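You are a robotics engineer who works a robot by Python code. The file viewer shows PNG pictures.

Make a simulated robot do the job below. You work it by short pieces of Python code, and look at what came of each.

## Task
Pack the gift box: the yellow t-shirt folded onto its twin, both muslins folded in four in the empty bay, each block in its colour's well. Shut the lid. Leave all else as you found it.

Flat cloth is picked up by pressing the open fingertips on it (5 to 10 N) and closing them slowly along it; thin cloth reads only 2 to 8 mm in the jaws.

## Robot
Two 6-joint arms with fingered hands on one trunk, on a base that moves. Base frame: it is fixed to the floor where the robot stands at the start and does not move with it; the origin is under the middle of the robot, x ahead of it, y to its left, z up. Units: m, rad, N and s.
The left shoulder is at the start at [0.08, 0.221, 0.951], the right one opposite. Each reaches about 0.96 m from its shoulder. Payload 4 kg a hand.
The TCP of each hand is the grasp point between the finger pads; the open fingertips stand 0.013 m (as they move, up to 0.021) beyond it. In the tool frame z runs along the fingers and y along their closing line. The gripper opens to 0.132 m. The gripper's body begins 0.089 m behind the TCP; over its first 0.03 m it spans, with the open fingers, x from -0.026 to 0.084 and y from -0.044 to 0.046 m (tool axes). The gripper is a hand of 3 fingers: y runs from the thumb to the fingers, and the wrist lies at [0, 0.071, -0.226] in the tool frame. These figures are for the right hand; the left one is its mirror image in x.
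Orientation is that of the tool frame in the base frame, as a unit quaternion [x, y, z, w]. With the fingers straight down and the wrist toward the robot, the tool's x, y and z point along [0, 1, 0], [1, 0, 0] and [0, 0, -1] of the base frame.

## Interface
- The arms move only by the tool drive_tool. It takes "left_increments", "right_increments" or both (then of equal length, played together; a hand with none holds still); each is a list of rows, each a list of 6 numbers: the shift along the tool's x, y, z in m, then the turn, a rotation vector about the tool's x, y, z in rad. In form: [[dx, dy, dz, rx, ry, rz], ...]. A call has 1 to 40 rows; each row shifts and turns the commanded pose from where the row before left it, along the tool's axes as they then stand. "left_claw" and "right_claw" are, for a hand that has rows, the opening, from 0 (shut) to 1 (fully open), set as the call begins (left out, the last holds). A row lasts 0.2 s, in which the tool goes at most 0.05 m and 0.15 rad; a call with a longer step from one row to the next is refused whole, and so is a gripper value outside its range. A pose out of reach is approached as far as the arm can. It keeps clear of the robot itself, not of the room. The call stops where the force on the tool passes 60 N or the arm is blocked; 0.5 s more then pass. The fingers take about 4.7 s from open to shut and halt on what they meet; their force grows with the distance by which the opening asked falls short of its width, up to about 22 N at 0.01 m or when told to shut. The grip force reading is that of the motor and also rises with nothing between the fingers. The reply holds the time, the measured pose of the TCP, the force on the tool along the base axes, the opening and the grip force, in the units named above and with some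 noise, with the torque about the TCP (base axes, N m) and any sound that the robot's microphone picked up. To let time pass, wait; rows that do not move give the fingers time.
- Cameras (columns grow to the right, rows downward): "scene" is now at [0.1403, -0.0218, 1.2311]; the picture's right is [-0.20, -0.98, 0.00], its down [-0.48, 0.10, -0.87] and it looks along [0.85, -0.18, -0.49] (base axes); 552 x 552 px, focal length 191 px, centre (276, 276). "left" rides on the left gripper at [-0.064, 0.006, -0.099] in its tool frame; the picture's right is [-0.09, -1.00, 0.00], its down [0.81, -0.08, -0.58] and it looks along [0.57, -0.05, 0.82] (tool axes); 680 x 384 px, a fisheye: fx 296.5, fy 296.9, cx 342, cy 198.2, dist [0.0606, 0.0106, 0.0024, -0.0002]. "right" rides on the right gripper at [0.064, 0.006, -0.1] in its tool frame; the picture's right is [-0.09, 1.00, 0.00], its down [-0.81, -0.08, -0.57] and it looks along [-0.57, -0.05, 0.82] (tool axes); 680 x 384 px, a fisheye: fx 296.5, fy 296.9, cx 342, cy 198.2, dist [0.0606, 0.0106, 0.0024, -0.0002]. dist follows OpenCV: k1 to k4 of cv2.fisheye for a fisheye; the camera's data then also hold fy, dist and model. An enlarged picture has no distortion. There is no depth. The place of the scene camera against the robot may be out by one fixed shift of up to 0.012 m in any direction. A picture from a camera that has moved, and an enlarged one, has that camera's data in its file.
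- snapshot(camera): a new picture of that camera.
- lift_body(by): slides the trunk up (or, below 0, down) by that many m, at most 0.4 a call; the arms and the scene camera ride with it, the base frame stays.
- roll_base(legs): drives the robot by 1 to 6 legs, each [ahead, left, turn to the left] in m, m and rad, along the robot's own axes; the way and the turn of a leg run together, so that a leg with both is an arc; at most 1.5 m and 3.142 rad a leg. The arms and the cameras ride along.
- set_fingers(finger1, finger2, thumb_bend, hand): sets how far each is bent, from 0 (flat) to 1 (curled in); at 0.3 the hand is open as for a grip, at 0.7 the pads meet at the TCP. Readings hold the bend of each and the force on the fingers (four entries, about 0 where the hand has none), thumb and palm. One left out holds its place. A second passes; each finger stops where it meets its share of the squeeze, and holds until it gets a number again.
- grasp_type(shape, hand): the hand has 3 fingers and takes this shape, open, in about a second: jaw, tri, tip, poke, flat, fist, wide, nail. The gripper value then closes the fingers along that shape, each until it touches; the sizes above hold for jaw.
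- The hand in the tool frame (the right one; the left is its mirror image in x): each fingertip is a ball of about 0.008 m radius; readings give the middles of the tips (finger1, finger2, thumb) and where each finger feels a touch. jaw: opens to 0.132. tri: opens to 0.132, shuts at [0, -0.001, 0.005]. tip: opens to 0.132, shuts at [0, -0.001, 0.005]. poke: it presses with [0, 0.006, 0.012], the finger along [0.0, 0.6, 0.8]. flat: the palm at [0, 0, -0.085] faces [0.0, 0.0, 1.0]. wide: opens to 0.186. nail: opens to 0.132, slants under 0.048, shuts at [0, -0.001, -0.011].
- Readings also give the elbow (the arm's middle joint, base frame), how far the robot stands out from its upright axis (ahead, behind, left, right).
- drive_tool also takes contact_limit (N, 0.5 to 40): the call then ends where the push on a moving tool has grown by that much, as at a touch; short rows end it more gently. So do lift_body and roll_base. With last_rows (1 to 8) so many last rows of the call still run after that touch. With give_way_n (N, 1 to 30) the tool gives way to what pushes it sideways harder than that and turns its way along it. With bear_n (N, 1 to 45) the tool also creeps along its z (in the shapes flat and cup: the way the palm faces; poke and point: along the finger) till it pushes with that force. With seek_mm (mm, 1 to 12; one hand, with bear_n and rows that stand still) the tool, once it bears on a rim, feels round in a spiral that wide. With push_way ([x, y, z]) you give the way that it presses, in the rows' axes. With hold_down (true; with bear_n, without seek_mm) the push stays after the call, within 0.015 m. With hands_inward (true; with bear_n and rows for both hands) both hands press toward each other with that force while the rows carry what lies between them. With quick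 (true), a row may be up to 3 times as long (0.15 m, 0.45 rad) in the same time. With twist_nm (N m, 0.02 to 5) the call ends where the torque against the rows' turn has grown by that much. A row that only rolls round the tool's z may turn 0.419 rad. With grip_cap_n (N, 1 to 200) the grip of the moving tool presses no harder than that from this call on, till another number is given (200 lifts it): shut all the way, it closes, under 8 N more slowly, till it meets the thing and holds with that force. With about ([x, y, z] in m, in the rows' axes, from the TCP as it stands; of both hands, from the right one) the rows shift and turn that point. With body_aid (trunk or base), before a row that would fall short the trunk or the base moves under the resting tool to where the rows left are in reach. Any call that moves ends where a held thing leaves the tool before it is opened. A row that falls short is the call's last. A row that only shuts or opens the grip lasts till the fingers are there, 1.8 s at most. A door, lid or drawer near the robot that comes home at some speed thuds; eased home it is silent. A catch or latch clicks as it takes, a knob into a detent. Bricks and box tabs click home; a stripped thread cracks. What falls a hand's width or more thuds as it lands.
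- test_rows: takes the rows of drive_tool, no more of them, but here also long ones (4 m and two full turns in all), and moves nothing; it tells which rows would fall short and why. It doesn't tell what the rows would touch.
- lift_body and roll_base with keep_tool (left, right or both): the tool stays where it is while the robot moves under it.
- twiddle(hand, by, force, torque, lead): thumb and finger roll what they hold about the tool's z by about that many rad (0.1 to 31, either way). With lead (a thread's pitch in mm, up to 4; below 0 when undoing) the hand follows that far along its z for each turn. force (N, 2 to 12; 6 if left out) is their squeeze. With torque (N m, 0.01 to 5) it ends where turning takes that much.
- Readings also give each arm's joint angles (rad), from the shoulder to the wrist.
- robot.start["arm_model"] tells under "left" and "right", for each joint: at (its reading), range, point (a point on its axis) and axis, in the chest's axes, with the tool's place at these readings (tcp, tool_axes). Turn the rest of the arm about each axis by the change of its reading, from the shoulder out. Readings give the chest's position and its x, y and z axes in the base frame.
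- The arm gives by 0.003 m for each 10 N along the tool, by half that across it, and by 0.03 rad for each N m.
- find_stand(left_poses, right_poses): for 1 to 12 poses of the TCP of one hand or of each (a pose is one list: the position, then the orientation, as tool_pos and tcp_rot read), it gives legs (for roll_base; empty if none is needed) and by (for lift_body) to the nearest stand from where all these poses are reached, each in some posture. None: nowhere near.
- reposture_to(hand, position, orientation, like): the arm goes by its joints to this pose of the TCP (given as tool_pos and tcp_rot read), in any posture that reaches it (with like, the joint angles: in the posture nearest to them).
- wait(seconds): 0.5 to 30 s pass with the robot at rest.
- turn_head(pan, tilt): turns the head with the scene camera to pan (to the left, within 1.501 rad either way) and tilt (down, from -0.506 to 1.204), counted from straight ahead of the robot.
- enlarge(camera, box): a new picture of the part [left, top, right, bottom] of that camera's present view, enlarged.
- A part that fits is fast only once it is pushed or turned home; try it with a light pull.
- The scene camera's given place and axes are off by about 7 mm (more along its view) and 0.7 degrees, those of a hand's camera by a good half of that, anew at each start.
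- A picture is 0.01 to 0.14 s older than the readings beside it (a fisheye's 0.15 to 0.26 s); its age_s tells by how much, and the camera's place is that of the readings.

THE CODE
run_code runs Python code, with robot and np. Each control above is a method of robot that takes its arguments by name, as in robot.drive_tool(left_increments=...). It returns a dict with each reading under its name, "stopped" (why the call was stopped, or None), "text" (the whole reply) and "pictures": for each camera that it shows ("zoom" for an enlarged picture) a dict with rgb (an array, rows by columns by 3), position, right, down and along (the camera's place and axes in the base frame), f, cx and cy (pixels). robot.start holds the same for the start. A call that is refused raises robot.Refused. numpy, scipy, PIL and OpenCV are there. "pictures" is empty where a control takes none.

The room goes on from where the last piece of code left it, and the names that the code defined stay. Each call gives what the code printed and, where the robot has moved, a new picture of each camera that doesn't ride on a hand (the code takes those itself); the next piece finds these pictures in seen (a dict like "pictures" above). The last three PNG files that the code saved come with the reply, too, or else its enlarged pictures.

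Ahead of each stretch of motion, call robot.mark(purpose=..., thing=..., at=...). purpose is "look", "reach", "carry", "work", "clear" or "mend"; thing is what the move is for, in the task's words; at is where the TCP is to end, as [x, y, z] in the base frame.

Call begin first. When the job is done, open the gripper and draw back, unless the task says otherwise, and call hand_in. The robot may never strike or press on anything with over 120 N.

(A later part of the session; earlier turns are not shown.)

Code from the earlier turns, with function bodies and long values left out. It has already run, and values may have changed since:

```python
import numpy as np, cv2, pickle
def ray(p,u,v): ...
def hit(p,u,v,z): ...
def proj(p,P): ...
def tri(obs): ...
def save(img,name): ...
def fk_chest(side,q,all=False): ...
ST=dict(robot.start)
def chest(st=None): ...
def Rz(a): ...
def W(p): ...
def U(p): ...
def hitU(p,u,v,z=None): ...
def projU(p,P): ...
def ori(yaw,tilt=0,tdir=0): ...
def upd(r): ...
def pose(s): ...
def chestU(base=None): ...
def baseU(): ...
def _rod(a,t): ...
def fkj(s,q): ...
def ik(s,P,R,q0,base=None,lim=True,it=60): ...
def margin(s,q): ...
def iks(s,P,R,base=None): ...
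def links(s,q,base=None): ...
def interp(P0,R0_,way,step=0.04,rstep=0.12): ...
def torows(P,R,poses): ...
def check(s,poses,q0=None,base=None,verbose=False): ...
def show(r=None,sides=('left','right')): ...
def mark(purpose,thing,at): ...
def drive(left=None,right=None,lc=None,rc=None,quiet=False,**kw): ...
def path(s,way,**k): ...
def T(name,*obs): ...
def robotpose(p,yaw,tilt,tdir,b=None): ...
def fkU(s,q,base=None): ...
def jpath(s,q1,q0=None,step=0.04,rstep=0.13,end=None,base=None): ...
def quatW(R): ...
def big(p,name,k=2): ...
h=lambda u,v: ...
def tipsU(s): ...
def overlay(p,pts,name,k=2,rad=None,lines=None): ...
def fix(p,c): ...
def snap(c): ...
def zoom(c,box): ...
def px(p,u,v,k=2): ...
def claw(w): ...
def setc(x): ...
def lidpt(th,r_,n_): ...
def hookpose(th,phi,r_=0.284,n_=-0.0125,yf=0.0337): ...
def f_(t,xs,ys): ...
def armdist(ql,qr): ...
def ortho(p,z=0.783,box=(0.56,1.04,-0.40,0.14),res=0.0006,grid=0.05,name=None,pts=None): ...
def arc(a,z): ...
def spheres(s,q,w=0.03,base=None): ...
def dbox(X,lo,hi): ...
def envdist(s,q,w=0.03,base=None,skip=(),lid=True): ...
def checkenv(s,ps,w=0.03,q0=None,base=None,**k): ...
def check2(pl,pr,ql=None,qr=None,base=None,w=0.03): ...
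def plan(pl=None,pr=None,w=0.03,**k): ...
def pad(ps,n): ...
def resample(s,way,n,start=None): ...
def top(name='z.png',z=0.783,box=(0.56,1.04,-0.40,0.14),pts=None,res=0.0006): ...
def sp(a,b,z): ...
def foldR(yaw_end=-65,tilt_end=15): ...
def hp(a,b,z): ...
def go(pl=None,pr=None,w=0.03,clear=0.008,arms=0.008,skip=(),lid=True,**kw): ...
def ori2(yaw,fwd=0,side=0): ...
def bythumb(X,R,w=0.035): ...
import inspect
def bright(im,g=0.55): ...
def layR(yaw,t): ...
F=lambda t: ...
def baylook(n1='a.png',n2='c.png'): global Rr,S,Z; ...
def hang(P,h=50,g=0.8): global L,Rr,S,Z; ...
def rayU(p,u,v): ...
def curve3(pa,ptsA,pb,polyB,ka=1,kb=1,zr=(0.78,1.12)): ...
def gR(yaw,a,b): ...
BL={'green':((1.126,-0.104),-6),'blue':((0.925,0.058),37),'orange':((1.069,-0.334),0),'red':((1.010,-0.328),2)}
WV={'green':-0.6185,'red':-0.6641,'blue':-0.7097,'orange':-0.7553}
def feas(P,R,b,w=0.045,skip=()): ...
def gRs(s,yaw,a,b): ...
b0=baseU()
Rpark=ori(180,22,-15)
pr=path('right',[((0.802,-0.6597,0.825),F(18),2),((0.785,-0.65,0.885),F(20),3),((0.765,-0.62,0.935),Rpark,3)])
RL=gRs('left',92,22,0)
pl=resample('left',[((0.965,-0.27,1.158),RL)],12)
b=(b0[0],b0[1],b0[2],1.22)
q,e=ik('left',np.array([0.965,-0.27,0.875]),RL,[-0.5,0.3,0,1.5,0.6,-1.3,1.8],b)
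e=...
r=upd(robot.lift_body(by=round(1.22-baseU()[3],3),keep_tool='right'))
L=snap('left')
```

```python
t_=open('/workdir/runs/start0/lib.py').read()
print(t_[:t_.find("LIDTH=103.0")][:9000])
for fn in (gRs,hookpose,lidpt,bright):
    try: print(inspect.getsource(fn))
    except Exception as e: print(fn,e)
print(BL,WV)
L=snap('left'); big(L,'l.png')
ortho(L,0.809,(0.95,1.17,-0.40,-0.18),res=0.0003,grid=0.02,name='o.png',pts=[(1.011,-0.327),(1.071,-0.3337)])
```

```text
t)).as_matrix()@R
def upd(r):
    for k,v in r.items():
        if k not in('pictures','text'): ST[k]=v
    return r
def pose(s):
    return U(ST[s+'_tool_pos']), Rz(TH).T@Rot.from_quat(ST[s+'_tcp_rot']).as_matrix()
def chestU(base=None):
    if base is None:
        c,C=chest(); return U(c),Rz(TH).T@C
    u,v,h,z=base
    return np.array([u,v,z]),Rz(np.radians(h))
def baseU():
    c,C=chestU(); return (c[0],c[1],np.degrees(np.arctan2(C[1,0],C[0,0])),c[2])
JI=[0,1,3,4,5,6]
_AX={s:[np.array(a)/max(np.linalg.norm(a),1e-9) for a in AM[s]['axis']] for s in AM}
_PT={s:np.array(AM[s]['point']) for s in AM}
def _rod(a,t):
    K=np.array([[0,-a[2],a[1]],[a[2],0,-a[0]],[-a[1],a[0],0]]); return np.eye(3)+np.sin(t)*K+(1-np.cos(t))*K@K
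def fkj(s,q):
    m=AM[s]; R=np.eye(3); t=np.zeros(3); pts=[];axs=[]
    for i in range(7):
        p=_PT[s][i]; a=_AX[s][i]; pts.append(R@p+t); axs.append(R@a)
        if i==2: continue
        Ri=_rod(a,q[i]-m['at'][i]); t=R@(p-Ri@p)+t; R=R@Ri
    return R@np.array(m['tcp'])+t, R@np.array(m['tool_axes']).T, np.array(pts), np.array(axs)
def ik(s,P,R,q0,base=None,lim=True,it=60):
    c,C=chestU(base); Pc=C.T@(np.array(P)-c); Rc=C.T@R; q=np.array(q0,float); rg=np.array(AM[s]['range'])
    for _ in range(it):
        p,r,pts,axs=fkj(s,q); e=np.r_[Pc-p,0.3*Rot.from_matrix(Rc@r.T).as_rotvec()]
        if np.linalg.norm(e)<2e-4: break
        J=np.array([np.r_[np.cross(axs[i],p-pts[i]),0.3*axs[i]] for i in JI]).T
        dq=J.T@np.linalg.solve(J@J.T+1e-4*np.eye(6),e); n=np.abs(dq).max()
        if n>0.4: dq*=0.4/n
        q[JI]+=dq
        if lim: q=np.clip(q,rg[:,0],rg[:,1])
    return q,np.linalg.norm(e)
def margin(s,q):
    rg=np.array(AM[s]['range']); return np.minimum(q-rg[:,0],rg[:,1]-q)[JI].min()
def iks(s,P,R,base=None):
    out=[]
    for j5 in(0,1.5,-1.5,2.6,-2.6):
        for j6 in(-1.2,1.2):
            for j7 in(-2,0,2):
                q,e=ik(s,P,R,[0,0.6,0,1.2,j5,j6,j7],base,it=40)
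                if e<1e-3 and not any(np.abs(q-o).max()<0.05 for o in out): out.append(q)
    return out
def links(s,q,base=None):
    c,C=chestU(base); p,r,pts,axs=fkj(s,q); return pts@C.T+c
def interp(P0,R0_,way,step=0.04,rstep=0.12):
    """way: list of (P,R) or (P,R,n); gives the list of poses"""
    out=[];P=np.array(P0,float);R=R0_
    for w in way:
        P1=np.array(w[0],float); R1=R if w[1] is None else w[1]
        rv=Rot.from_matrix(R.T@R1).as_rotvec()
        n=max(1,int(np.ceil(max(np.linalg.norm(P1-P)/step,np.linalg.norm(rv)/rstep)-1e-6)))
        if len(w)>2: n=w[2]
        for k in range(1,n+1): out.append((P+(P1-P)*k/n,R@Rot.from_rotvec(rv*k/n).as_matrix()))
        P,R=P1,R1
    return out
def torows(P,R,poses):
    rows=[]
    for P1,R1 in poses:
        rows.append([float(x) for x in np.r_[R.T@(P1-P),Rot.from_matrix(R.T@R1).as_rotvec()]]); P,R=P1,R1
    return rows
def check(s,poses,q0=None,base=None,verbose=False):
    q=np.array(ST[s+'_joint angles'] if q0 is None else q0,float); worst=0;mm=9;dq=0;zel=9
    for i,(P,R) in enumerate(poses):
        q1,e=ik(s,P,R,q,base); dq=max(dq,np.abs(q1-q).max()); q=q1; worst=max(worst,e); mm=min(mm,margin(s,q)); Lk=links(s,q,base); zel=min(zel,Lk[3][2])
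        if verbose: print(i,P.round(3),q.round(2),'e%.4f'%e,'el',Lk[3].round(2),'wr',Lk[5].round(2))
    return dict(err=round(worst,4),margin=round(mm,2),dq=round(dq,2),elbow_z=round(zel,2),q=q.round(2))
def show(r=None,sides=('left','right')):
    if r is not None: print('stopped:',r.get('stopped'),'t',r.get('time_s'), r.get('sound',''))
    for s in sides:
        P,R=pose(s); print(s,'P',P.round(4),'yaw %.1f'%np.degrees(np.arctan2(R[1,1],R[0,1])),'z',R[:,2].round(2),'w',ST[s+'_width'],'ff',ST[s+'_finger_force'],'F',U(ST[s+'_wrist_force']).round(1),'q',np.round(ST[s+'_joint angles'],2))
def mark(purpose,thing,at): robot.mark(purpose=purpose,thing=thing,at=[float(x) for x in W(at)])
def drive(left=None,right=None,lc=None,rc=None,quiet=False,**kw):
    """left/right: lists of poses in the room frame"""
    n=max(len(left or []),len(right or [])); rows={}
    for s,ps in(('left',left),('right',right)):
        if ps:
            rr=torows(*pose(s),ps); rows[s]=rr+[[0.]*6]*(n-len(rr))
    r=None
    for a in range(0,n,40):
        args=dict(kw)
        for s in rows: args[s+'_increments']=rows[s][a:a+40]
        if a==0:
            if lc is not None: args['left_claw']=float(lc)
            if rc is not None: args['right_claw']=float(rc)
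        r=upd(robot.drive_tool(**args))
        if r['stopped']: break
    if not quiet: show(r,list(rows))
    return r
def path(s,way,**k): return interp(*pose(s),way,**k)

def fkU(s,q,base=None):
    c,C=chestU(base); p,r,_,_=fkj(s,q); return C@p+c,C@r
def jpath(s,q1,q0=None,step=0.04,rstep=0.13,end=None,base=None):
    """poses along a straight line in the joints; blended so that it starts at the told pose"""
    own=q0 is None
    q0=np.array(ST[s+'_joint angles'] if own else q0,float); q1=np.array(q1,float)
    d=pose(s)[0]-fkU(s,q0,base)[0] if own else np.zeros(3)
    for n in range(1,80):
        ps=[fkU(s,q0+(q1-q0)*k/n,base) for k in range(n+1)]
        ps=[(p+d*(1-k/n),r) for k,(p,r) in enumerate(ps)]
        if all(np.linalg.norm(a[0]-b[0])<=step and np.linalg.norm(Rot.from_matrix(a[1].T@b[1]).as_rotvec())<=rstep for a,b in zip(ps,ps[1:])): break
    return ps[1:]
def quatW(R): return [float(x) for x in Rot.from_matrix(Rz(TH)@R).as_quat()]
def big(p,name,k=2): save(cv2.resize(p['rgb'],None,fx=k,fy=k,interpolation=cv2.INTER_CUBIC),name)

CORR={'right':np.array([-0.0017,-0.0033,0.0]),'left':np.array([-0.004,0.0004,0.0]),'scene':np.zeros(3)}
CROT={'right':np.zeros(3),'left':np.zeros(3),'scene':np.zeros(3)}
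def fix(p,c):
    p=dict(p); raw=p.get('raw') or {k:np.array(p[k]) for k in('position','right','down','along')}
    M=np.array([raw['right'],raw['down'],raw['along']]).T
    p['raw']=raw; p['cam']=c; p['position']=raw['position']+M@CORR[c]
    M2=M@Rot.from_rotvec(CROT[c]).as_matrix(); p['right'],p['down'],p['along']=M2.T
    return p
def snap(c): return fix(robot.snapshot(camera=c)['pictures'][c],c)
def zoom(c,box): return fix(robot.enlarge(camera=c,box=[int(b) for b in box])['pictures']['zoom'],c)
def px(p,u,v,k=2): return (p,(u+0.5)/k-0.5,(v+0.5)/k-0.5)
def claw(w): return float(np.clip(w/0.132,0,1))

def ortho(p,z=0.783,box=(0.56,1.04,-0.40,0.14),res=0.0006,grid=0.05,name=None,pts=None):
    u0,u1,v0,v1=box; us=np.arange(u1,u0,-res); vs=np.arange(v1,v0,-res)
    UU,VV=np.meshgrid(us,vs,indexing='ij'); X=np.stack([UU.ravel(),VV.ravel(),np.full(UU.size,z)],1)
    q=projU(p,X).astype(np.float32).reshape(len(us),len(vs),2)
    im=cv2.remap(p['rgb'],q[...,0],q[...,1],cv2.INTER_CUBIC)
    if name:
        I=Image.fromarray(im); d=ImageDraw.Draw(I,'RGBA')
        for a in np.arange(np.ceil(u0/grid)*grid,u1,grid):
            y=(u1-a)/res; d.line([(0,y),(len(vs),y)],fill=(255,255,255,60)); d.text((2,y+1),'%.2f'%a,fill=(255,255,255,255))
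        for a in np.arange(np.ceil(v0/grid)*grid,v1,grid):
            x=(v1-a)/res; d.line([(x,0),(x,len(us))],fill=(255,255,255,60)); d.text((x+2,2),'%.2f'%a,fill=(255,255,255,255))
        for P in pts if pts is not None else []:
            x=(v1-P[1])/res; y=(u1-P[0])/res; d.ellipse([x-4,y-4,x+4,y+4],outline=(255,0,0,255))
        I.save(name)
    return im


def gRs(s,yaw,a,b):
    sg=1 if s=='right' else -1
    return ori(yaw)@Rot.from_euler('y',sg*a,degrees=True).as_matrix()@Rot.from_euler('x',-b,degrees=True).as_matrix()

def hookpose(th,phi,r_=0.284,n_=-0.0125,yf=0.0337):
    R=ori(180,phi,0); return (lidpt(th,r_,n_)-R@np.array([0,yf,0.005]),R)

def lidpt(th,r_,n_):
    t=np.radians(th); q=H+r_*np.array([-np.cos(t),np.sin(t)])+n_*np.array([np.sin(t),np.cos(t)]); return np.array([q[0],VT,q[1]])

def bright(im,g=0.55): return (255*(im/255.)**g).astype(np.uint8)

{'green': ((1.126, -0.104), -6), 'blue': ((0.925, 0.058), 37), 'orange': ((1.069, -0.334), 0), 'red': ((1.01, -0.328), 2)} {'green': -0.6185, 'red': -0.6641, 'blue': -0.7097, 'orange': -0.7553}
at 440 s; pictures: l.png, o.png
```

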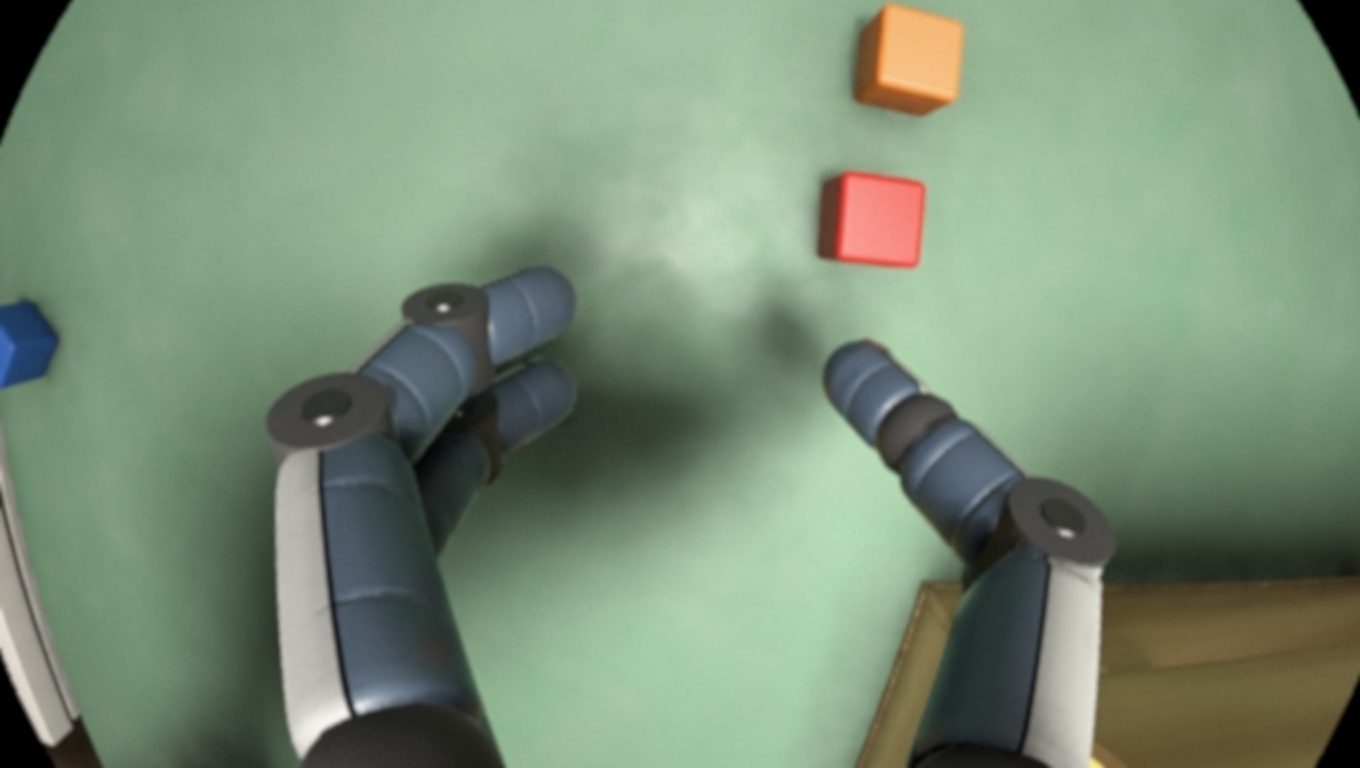

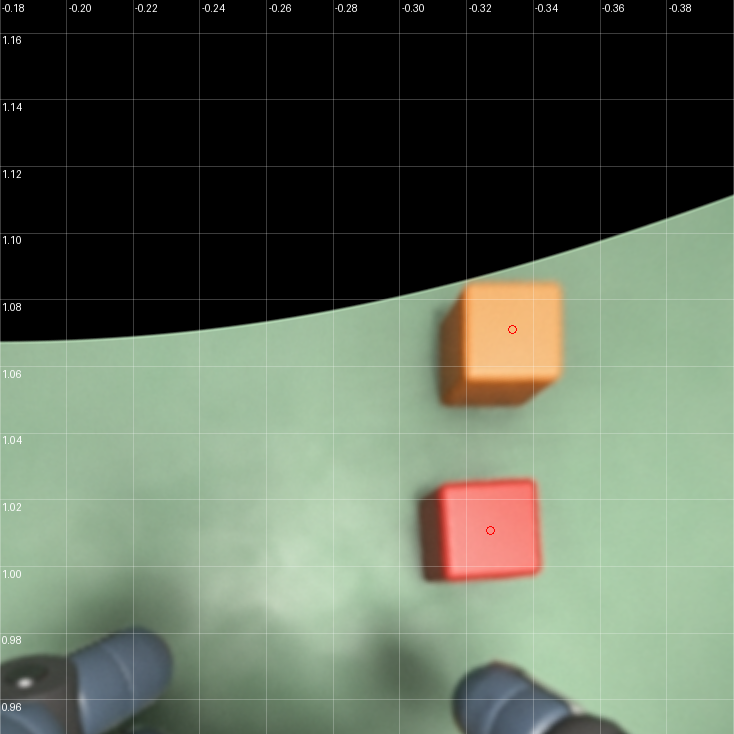

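```python
P,R=pose('left')
print({k:v for k,v in ST.items() if k.startswith('left') })
tp=tipsU('left'); print(tp, (np.array(tp)-P)@R)
Rg=gRs('left',93.5,22,0)
Pg=np.array([1.011,-0.327,0.7975])-Rg@np.array([0,0,0.008]); print(Pg)
pl=path('left',[((1.000,-0.322,0.845),Rg),(Pg,Rg)],step=0.025)
plan(pl,None,w=0.054)
```

```text
{'left_tool_pos': [0.9902, 0.1548, 0.8756], 'left_tcp_rot': [-0.227, 0.955, 0.045, 0.185], 'left_wrist_force': [-0.2, 0.0, 1.8], 'left_ft_torque': [-0.03, 0.06, -0.03], 'left_width': 0.0543, 'left_finger_force': 0.1, 'left_shape': 'jaw', 'left_bend': [0.53, 0.53, 0.54], 'left_finger forces': [0.0, 0.1, 0.0, 0.0, 0.1, 0.1], 'left_fingertips': [[-0.0113, 0.0353, 0.0051], [0.0123, 0.0349, 0.0052], [0.0002, -0.0361, 0.0044]], 'left_joint angles': [-0.581, 0.66, 0.0, 1.435, 0.375, -1.401, 2.112], 'left_elbow': [0.568, 0.226, 0.948], "left joints allow a turn about the tool's z of": [1.222, -0.698], 'left_mean force': [-0.82, 0.25, 1.09], 'left_touch': [None, [0.0157, 0.0158, 0.0146], None], 'left hand out of reach, approached as far as the arm can': 'row 1 (row 1: joint 3 at its end (1 is at the shoulder); short by 0.01 m and 0.0 rad)'}
[[ 0.9762 -0.234   0.8752]
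 [ 0.9544 -0.2352  0.8662]
 [ 0.9681 -0.3058  0.8714]] [[-0.0113  0.0353  0.0051]
 [ 0.0123  0.0349  0.0052]
 [ 0.0002 -0.0361  0.0044]]
[ 1.008  -0.3272  0.8049]
left n 5 err 0.0 margin 0.68 dq 0.13 q [-0.62  0.82  0.    0.92  0.38 -1.05  2.03] step 0.023 0.01 [(0.021, 'mid', 'table', 4), (0.039, 'body', 'lid', 2)]
arms (0.246, 'elb', 'up', 2)
at 440 s; pictures: none, as the robot has not moved
```

```python
Pg=np.array([1.009,-0.3266,0.802])
mark('reach','red block',Pg)
pl=path('left',[((1.001,-0.322,0.842),Rg),(Pg,Rg)],step=0.025)
r=go(pl,None,w=0.054)
L=snap('left'); big(L,'l.png')
ortho(L,0.809,(0.96,1.11,-0.40,-0.25),res=0.0002,grid=0.02,name='o.png',pts=[(1.011,-0.327),(1.071,-0.3337)])
```

```text
left n 5 err 0.0 margin 0.68 dq 0.14 [(0.018, 'mid', 'table', 4), (0.04, 'body', 'lid', 2)]
arms (0.246, 'elb', 'up', 4)
stopped: None t 441.4 
left P [ 1.0087 -0.3267  0.8012] yaw 93.2 z [ 0.37  0.02 -0.93] w 0.0543 ff 0.2 F [-0.4  1.1  1.1] q [-0.62  0.82  0.    0.93  0.39 -1.05  2.03]
at 441 s; pictures: scene, l.png, o.png
```

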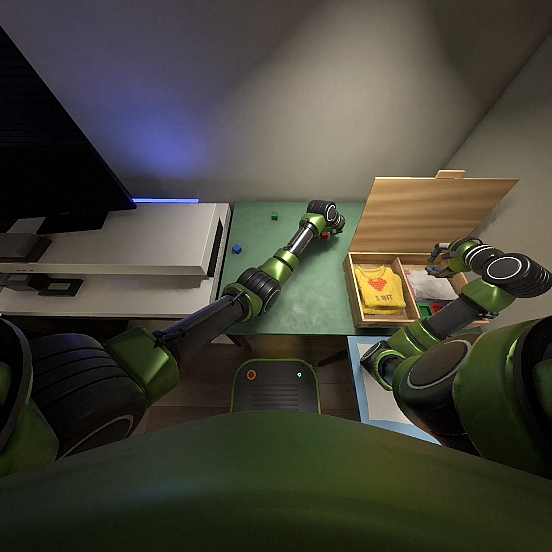

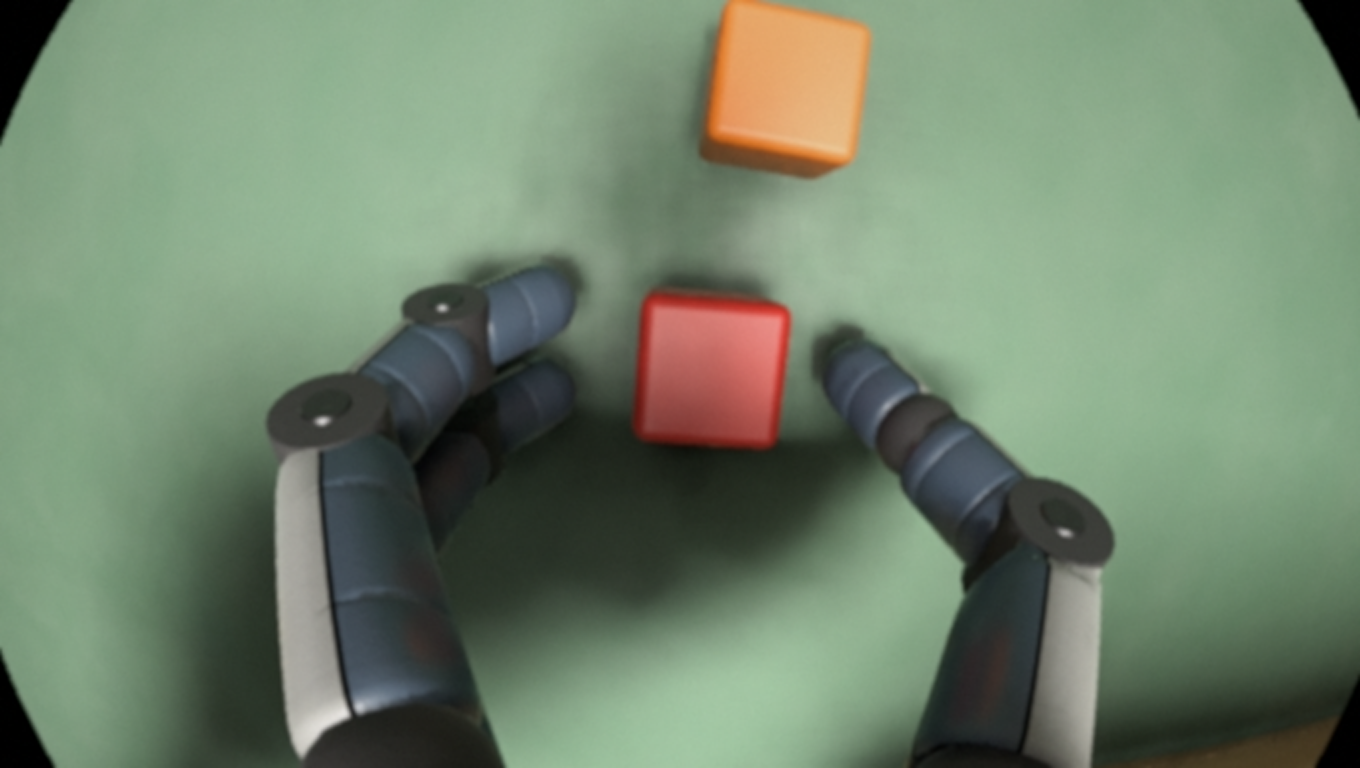

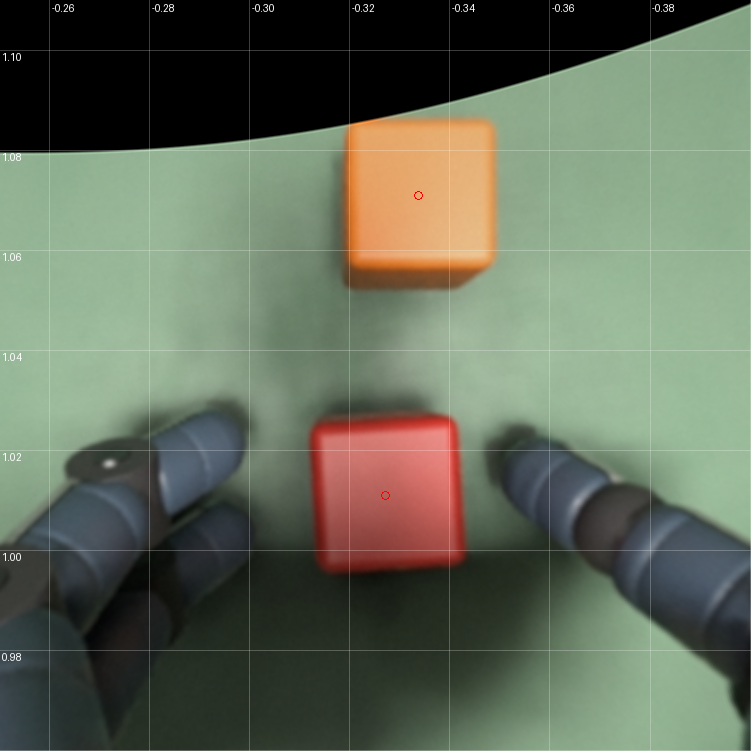

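```python
b0=baseU(); print(b0)
bh=(b0[0],b0[1],b0[2],1.33)
qL=np.array(ST['left_joint angles']); qR=np.array(ST['right_joint angles'])
for (u,v) in [(0.88,-0.22),(0.90,-0.14),(0.86,-0.24),(0.84,-0.20),(0.82,-0.25),(0.92,-0.22),(0.87,-0.16)]:
    for yaw in (45,58,70):
        out=[]
        for a in (22,32):
            R_=gRs('left',yaw,a,0); q,e=ik('left',(u,v,0.802),R_,qL); out.append('L%d e%.3f m%.2f j4 %.2f %s'%(a,e,margin('left',q),q[3],envdist('left',q,0.05)[0]))
        R_=gRs('right',yaw-180,8,0)
        best=None
        for q in iks('right',(u,v,0.807),R_,bh):
            if q[5]<0 or True:
                s_='m%.2f q%s %s'%(margin('right',q),q.round(1),envdist('right',q,0.05,bh))
                if best is None or np.abs(q-qR).max()<best[0]: best=(np.abs(q-qR).max(),s_)
        print((u,v),yaw,out,best and best[1])
print(qR)
```

```text
(np.float64(0.3172190568104671), np.float64(-0.11247577515304187), np.float64(0.43001095500736375), np.float64(1.2207))
(0.88, -0.22) 45 ['L22 e0.000 m0.18 j4 1.55 0.018', 'L32 e0.000 m0.29 j4 1.65 0.015'] m0.50 q[-0.2  0.1  0.   1.8  0.3 -1.2  2.5] (0.026, 'mid', 'table')
(0.88, -0.22) 58 ['L22 e0.000 m0.32 j4 1.63 0.018', 'L32 e0.000 m0.45 j4 1.73 0.015'] m0.69 q[-0.2  0.1  0.   1.7  0.4 -1.3  2.3] (0.026, 'mid', 'table')
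(0.88, -0.22) 70 ['L22 e0.000 m0.44 j4 1.69 0.018', 'L32 e0.000 m0.58 j4 1.78 0.015'] m0.59 q[-0.1  0.2  0.   1.7  0.6 -1.4  2. ] (0.026, 'mid', 'table')
(0.9, -0.14) 45 ['L22 e0.000 m0.06 j4 1.59 0.018', 'L32 e0.000 m0.17 j4 1.67 0.015'] m0.34 q[-0.4  0.2  0.   1.6  0.2 -1.2  2.7] (0.026, 'mid', 'table')
(0.9, -0.14) 58 ['L22 e0.000 m0.21 j4 1.67 0.018', 'L32 e0.000 m0.33 j4 1.77 0.015'] m0.61 q[-0.3  0.2  0.   1.6  0.4 -1.2  2.4] (0.026, 'mid', 'table')
(0.9, -0.14) 70 ['L22 e0.000 m0.33 j4 1.74 0.018', 'L32 e0.000 m0.47 j4 1.83 0.015'] m0.69 q[-0.3  0.3  0.   1.6  0.5 -1.3  2.2] (0.026, 'mid', 'table')
(0.86, -0.24) 45 ['L22 e0.000 m0.20 j4 1.59 0.018', 'L32 e0.000 m0.32 j4 1.69 0.015'] m0.53 q[-0.2  0.1  0.   1.8  0.3 -1.2  2.5] (0.026, 'mid', 'table')
(0.86, -0.24) 58 ['L22 e0.000 m0.34 j4 1.66 0.018', 'L32 e0.000 m0.48 j4 1.76 0.015'] m0.66 q[-0.1  0.1  0.   1.8  0.5 -1.3  2.2] (0.026, 'mid', 'table')
(0.86, -0.24) 70 ['L22 e0.000 m0.46 j4 1.71 0.018', 'L32 e0.000 m0.61 j4 1.81 0.015'] m0.55 q[-0.1  0.1  0.   1.8  0.6 -1.5  2. ] (0.026, 'mid', 'table')
(0.84, -0.2) 45 ['L22 e0.000 m0.13 j4 1.72 0.018', 'L32 e0.000 m0.25 j4 1.81 0.015'] m0.42 q[-0.3  0.   0.   1.9  0.2 -1.2  2.6] (0.026, 'mid', 'table')
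(0.84, -0.2) 58 ['L22 e0.000 m0.27 j4 1.80 0.018', 'L32 e0.000 m0.41 j4 1.89 0.015'] m0.68 q[-0.2  0.   0.   1.9  0.4 -1.3  2.3] (0.026, 'mid', 'table')
(0.84, -0.2) 70 ['L22 e0.000 m0.40 j4 1.85 0.018', 'L32 e0.000 m0.55 j4 1.93 0.015'] m0.60 q[-0.2  0.1  0.   1.8  0.5 -1.4  2.1] (0.026, 'mid', 'table')
(0.82, -0.25) 45 ['L22 e0.000 m0.21 j4 1.70 0.018', 'L32 e0.000 m0.33 j4 1.80 0.015'] m0.54 q[-0.1 -0.   0.   2.   0.3 -1.3  2.5] (0.026, 'mid', 'table')
(0.82, -0.25) 58 ['L22 e0.000 m0.35 j4 1.77 0.018', 'L32 e0.000 m0.49 j4 1.86 0.015'] m0.63 q[-0.1 -0.   0.   1.9  0.5 -1.4  2.2] (0.026, 'mid', 'table')
(0.82, -0.25) 70 ['L22 e0.000 m0.47 j4 1.81 0.018', 'L32 e0.000 m0.62 j4 1.90 0.015'] m0.53 q[-0.1 -0.   0.   1.9  0.6 -1.5  2. ] (0.026, 'mid', 'table')
(0.92, -0.22) 45 ['L22 e0.000 m0.20 j4 1.39 0.018', 'L32 e0.000 m0.30 j4 1.50 0.015'] m0.53 q[-0.2  0.2  0.   1.6  0.3 -1.2  2.5] (0.026, 'mid', 'table')
(0.92, -0.22) 58 ['L22 e0.000 m0.34 j4 1.48 0.018', 'L32 e0.000 m0.46 j4 1.59 0.015'] m0.72 q[-0.1  0.2  0.   1.6  0.5 -1.3  2.2] (0.026, 'mid', 'table')
(0.92, -0.22) 70 ['L22 e0.000 m0.46 j4 1.54 0.018', 'L32 e0.000 m0.60 j4 1.65 0.015'] m0.61 q[-0.1  0.3  0.   1.6  0.6 -1.4  2. ] (0.026, 'mid', 'table')
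(0.87, -0.16) 45 ['L22 e0.000 m0.08 j4 1.67 0.018', 'L32 e0.000 m0.19 j4 1.76 0.015'] m0.36 q[-0.3  0.1  0.   1.7  0.2 -1.2  2.6] (0.026, 'mid', 'table')
(0.87, -0.16) 58 ['L22 e0.000 m0.22 j4 1.75 0.018', 'L32 e0.000 m0.35 j4 1.84 0.015'] m0.62 q[-0.3  0.1  0.   1.7  0.4 -1.3  2.4] (0.026, 'mid', 'table')
(0.87, -0.16) 70 ['L22 e0.000 m0.35 j4 1.81 0.018', 'L32 e0.000 m0.50 j4 1.90 0.015'] m0.66 q[-0.3  0.2  0.   1.7  0.5 -1.4  2.2] (0.026, 'mid', 'table')
[ 0.894  0.216  0.     2.311  0.695 -1.613  2.601]
at 441 s; pictures: none, as the robot has not moved
```

```python
r=upd(robot.drive_tool(left_increments=[[0.]*6],left_claw=0.0,grip_cap_n=10)); show(r,['left'])
print(ST['left_finger forces'],ST['left_fingertips'],ST['left_touch'])
L=snap('left'); big(L,'l.png')
```

```text
stopped: None t 443.7 
left P [ 1.0087 -0.3267  0.8011] yaw 93.2 z [ 0.37  0.02 -0.93] w 0.0256 ff 10.2 F [-0.1  0.4  1.3] q [-0.62  0.82  0.    0.93  0.39 -1.05  2.03]
[5.3, 5.2, 0.1, 0.1, 10.4, 0.0] [[-0.0127, 0.0221, 0.0047], [0.0112, 0.0219, 0.0061], [-0.0001, -0.0199, 0.0031]] [[-0.0116, 0.016, 0.0048], [0.011, 0.0157, 0.0047], [0.0005, -0.0144, 0.0039]]
at 444 s; pictures: scene, l.png
```

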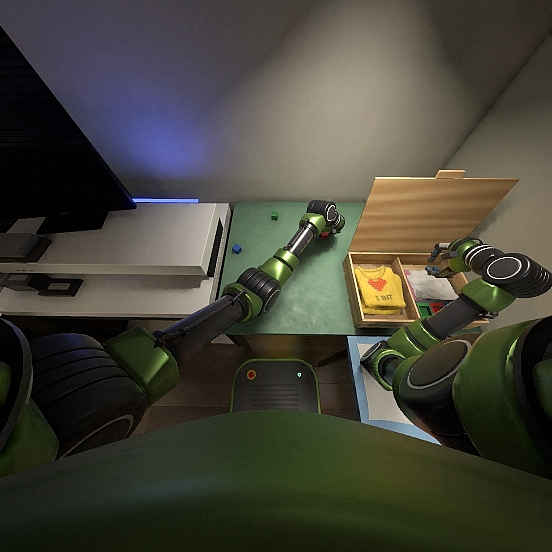

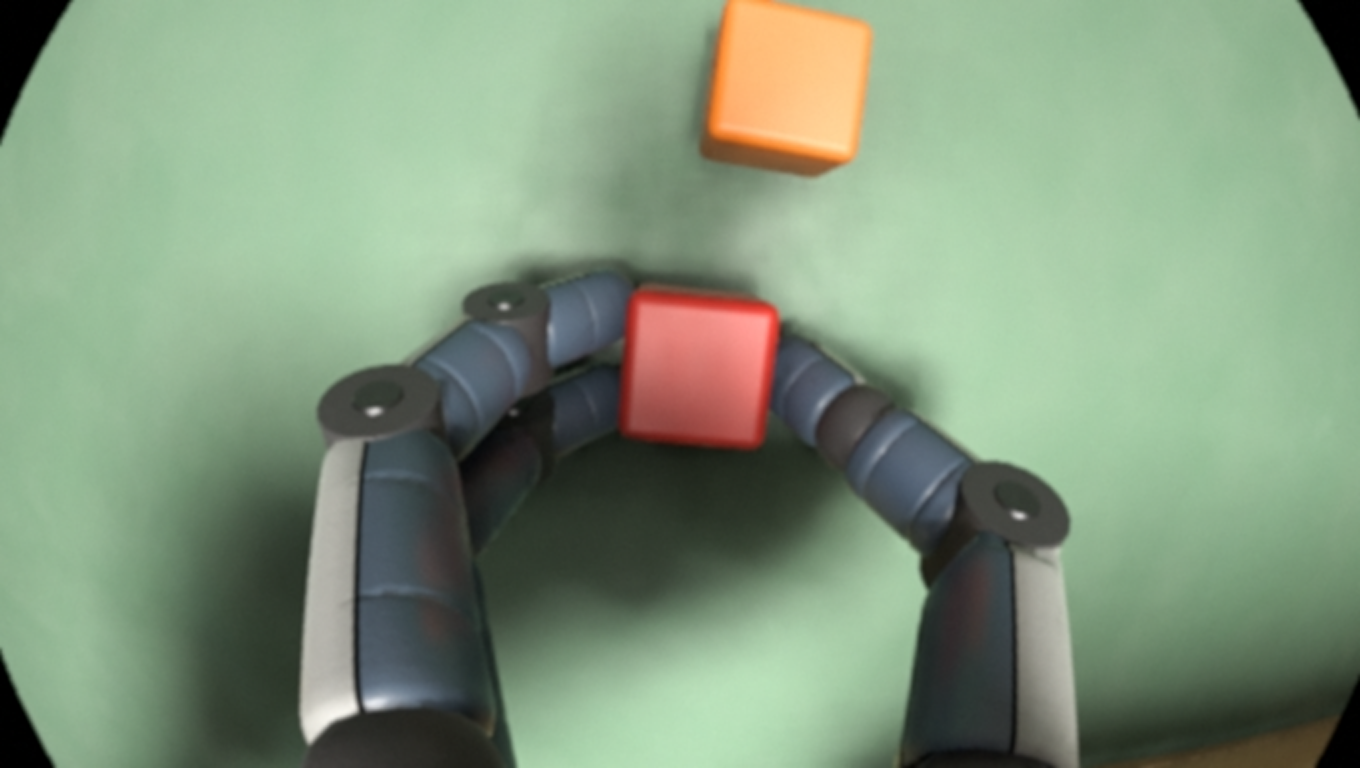

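```python
Rs_=gRs('left',60,22,0); Pst=np.array([0.85,-0.19,0.8018])
mark('carry','red block',Pst)
Rm=gRs('left',85,22,0); Rm2=gRs('left',63,22,0)
pl=path('left',[((1.005,-0.322,0.822),Rg,1),((0.975,-0.295,0.838),Rm,1),((0.865,-0.203,0.836),Rm2,4),((0.851,-0.191,0.815),Rs_,1),((0.85,-0.19,0.806),Rs_,1),(Pst,Rs_,1)])
r=go(pl,None,w=0.03)
L=snap('left'); big(L,'l.png')
```

```text
left n 9 err 0.0001 margin 0.26 dq 0.26 [(0.017, 'mid', 'table', 8)]
arms (0.247, 'elb', 'up', 0)
stopped: None t 446.0 
left P [ 0.8488 -0.1896  0.8018] yaw 59.9 z [ 0.32 -0.18 -0.93] w 0.0256 ff 10.4 F [0.5 0.6 0.9] q [-0.45  0.3   0.    1.8   0.74 -1.73  1.61]
at 446 s; pictures: scene, l.png
```

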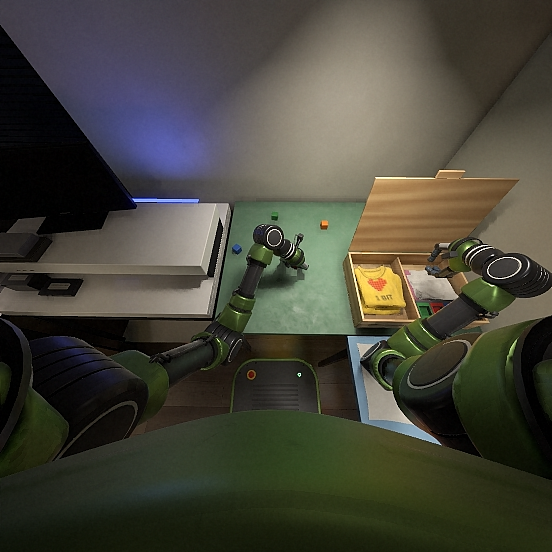

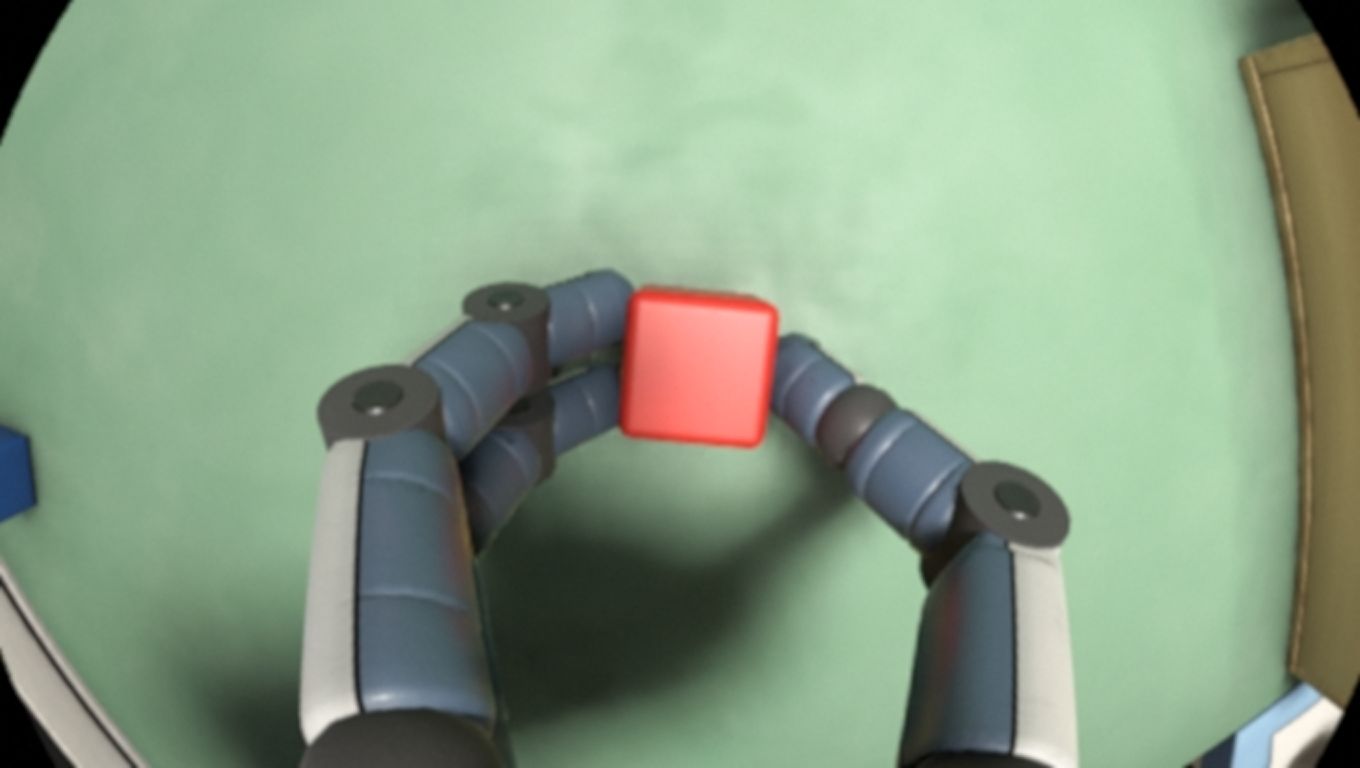

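```python
for a in (24,27,30,32,35):
    R_=gRs('left',90,a,0); P_=np.array([1.0715,-0.3335,0.7975])-R_@[0,0,0.005]
    q,e=ik('left',P_,R_,qL); print(a,P_.round(4),round(e,4),q.round(2),envdist('left',q,0.054))
```

```text
24 [ 1.0695 -0.3335  0.8021] 0.0059 [-0.57  1.13  0.    0.3   0.55 -0.79  1.72] (0.019, 'mid', 'table')
27 [ 1.0692 -0.3335  0.802 ] 0.0001 [-0.58  1.08  0.    0.37  0.53 -0.77  1.72] (0.016, 'mid', 'table')
30 [ 1.069  -0.3335  0.8018] 0.0001 [-0.59  1.    0.    0.53  0.48 -0.79  1.75] (0.015, 'mid', 'table')
32 [ 1.0689 -0.3335  0.8017] 0.0 [-0.6   0.96  0.    0.59  0.45 -0.79  1.76] (0.015, 'mid', 'table')
35 [ 1.0686 -0.3335  0.8016] 0.0 [-0.61  0.91  0.    0.67  0.42 -0.77  1.76] (0.014, 'mid', 'table')
at 446 s; pictures: none, as the robot has not moved
```

```python
mark('clear','red block',(0.85,-0.19,0.84))
r=upd(robot.drive_tool(left_increments=[[0.]*6],left_claw=claw(0.054))); show(r,['left'])
P,R=pose('left')
Rg=gRs('left',90,31,0); Pg=np.array([1.069,-0.3335,0.8027])
mark('reach','orange block',Pg)
pl=path('left',[(P+[0,0,0.025],R,1),(P+[0.015,-0.01,0.048],gRs('left',63,23,0),1),((1.04,-0.315,0.852),Rg,5),((1.061,-0.331,0.832),Rg,1)])
r=go(pl,None,w=0.054)
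L=snap('left'); big(L,'l.png')
ortho(L,0.809,(1.0,1.15,-0.41,-0.26),res=0.0002,grid=0.02,name='o.png',pts=[(1.0715,-0.3342)])
```

```text
stopped: None t 447.3 
left P [ 0.8489 -0.1896  0.8021] yaw 60.1 z [ 0.33 -0.18 -0.93] w 0.0533 ff 0.0 F [0.7 0.4 0.8] q [-0.45  0.3   0.    1.8   0.74 -1.73  1.61]
left n 8 err 0.0001 margin 0.23 dq 0.26 [(0.04, 'elb', 'table', 0), (0.061, 'body', 'lid', 6)]
arms (0.251, 'elb', 'up', 7)
stopped: None t 449.6 
left P [ 1.0622 -0.3314  0.8326] yaw 89.8 z [ 0.52 -0.   -0.86] w 0.0535 ff 0.0 F [-0.7  0.7  1.2] q [-0.6   0.91  0.    0.79  0.41 -0.93  1.84]
at 450 s; pictures: scene, l.png, o.png
```

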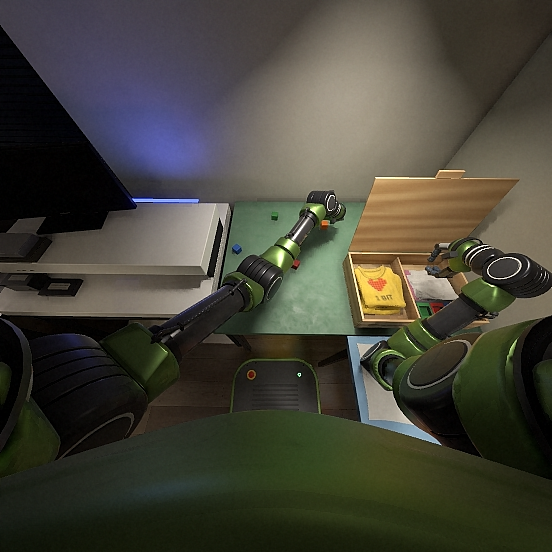

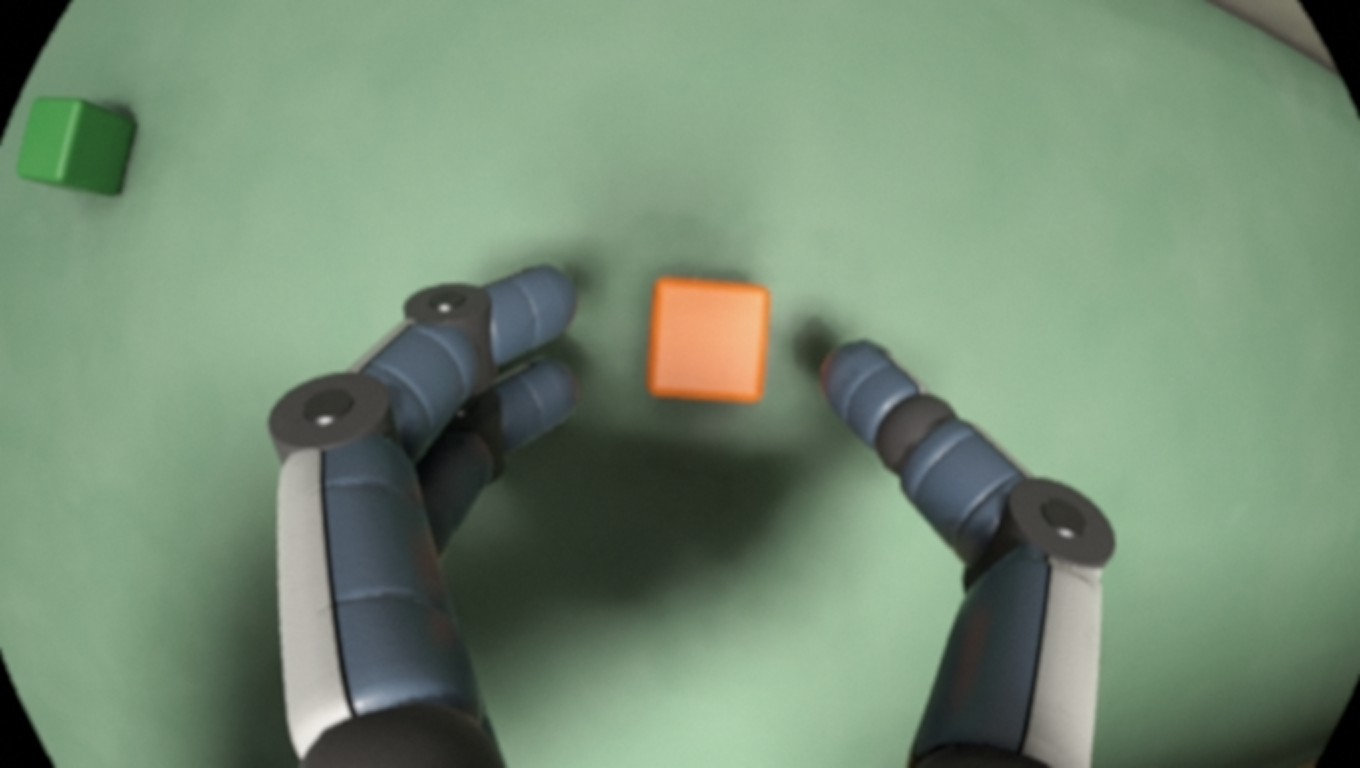

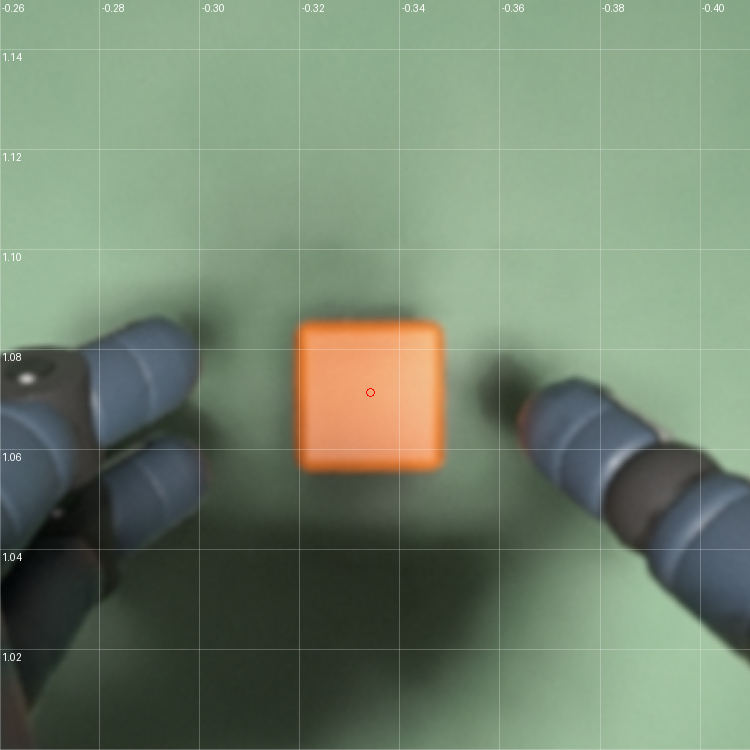

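```python
ortho(L,0.809,(1.06,1.19,-0.17,-0.04),res=0.0002,grid=0.02,name='o.png',pts=[(1.126,-0.104)])
Pg=np.array([1.0683,-0.3345,0.8027])
pl=path('left',[(Pg+[-0.002,0.0005,0.012],Rg,1),(Pg,Rg,1)])
r=go(pl,None,w=0.054)
r=upd(robot.drive_tool(left_increments=[[0.]*6],left_claw=0.0,grip_cap_n=10)); show(r,['left'])
print(ST['left_finger forces'],ST['left_fingertips'],ST['left_touch'])
L=snap('left'); big(L,'l.png')
```

```text
left n 2 err 0.0001 margin 0.54 dq 0.14 [(0.016, 'mid', 'table', 1)]
arms (0.25, 'elb', 'up', 0)
stopped: None t 450.6 
left P [ 1.0684 -0.3342  0.8022] yaw 90.3 z [ 0.51  0.   -0.86] w 0.0535 ff 0.1 F [-0.1  0.6  1.3] q [-0.6   0.96  0.    0.61  0.45 -0.81  1.78]
stopped: None t 452.3 
left P [ 1.0685 -0.3344  0.8022] yaw 90.3 z [ 0.51  0.   -0.86] w 0.0248 ff 9.9 F [-0.2  1.1  1.3] q [-0.6   0.96  0.    0.61  0.45 -0.81  1.78]
[4.4, 5.5, 0.0, 0.0, 10.1, 0.0] [[-0.0124, 0.0206, 0.0048], [0.0121, 0.0203, 0.0062], [0.0003, -0.0227, 0.0045]] [[-0.0117, 0.0148, 0.0054], [0.0111, 0.0137, 0.0062], [-0.0002, -0.0157, 0.0034]]
at 452 s; pictures: scene, o.png, l.png
```

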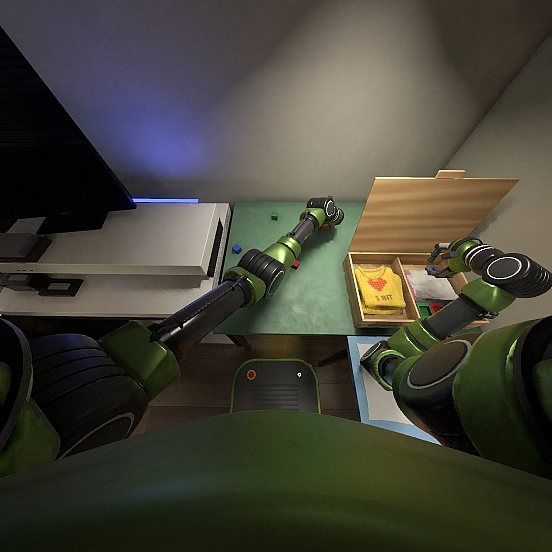

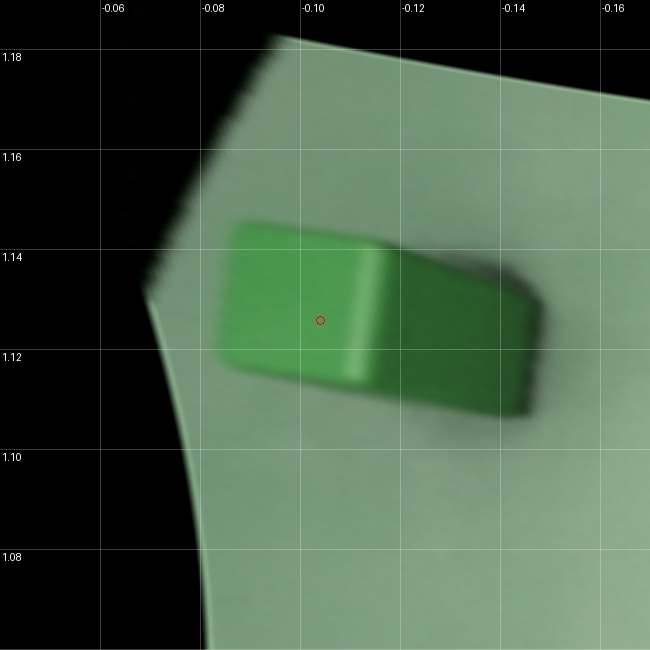

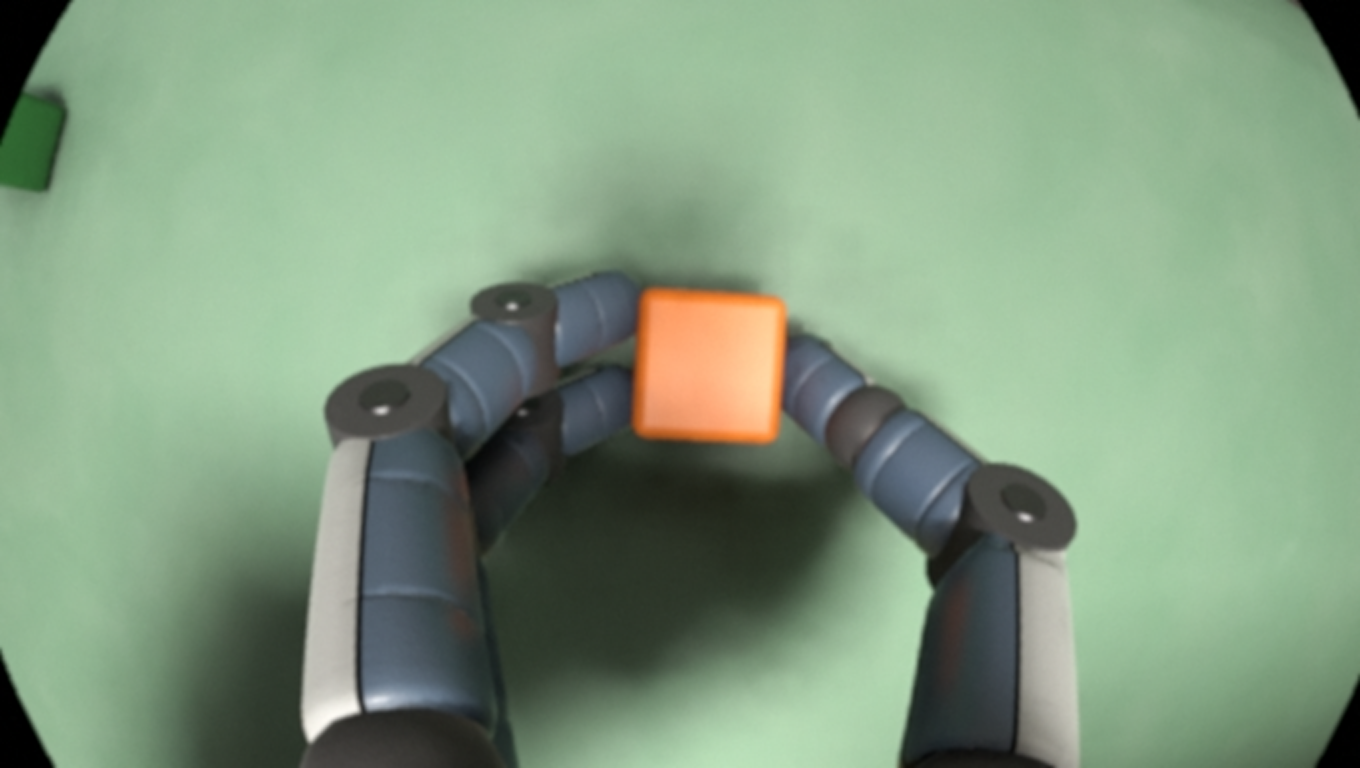

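```python
Rs_=gRs('left',60,31,0); Pst=np.array([0.920,-0.228,0.8028])
mark('carry','orange block',Pst)
P,R=pose('left')
pl=path('left',[(P+[-0.004,0.003,0.02],R,1),((1.04,-0.312,0.838),gRs('left',83,31,0),1),((0.935,-0.239,0.836),gRs('left',63,31,0),3),((0.921,-0.229,0.816),Rs_,1),((0.92,-0.228,0.807),Rs_,1),(Pst,Rs_,1)])
r=go(pl,None,w=0.03)
L=snap('left'); big(L,'l.png')
```

```text
left n 8 err 0.0002 margin 0.46 dq 0.29 [(0.016, 'mid', 'table', 7)]
arms (0.251, 'elb', 'up', 0)
stopped: None t 454.4 
left P [ 0.9188 -0.2274  0.8032] yaw 60.3 z [ 0.45 -0.26 -0.86] w 0.0252 ff 9.6 F [1.4 0.8 0.8] q [-0.45  0.4   0.    1.6   0.74 -1.53  1.44]
at 454 s; pictures: scene, l.png
```

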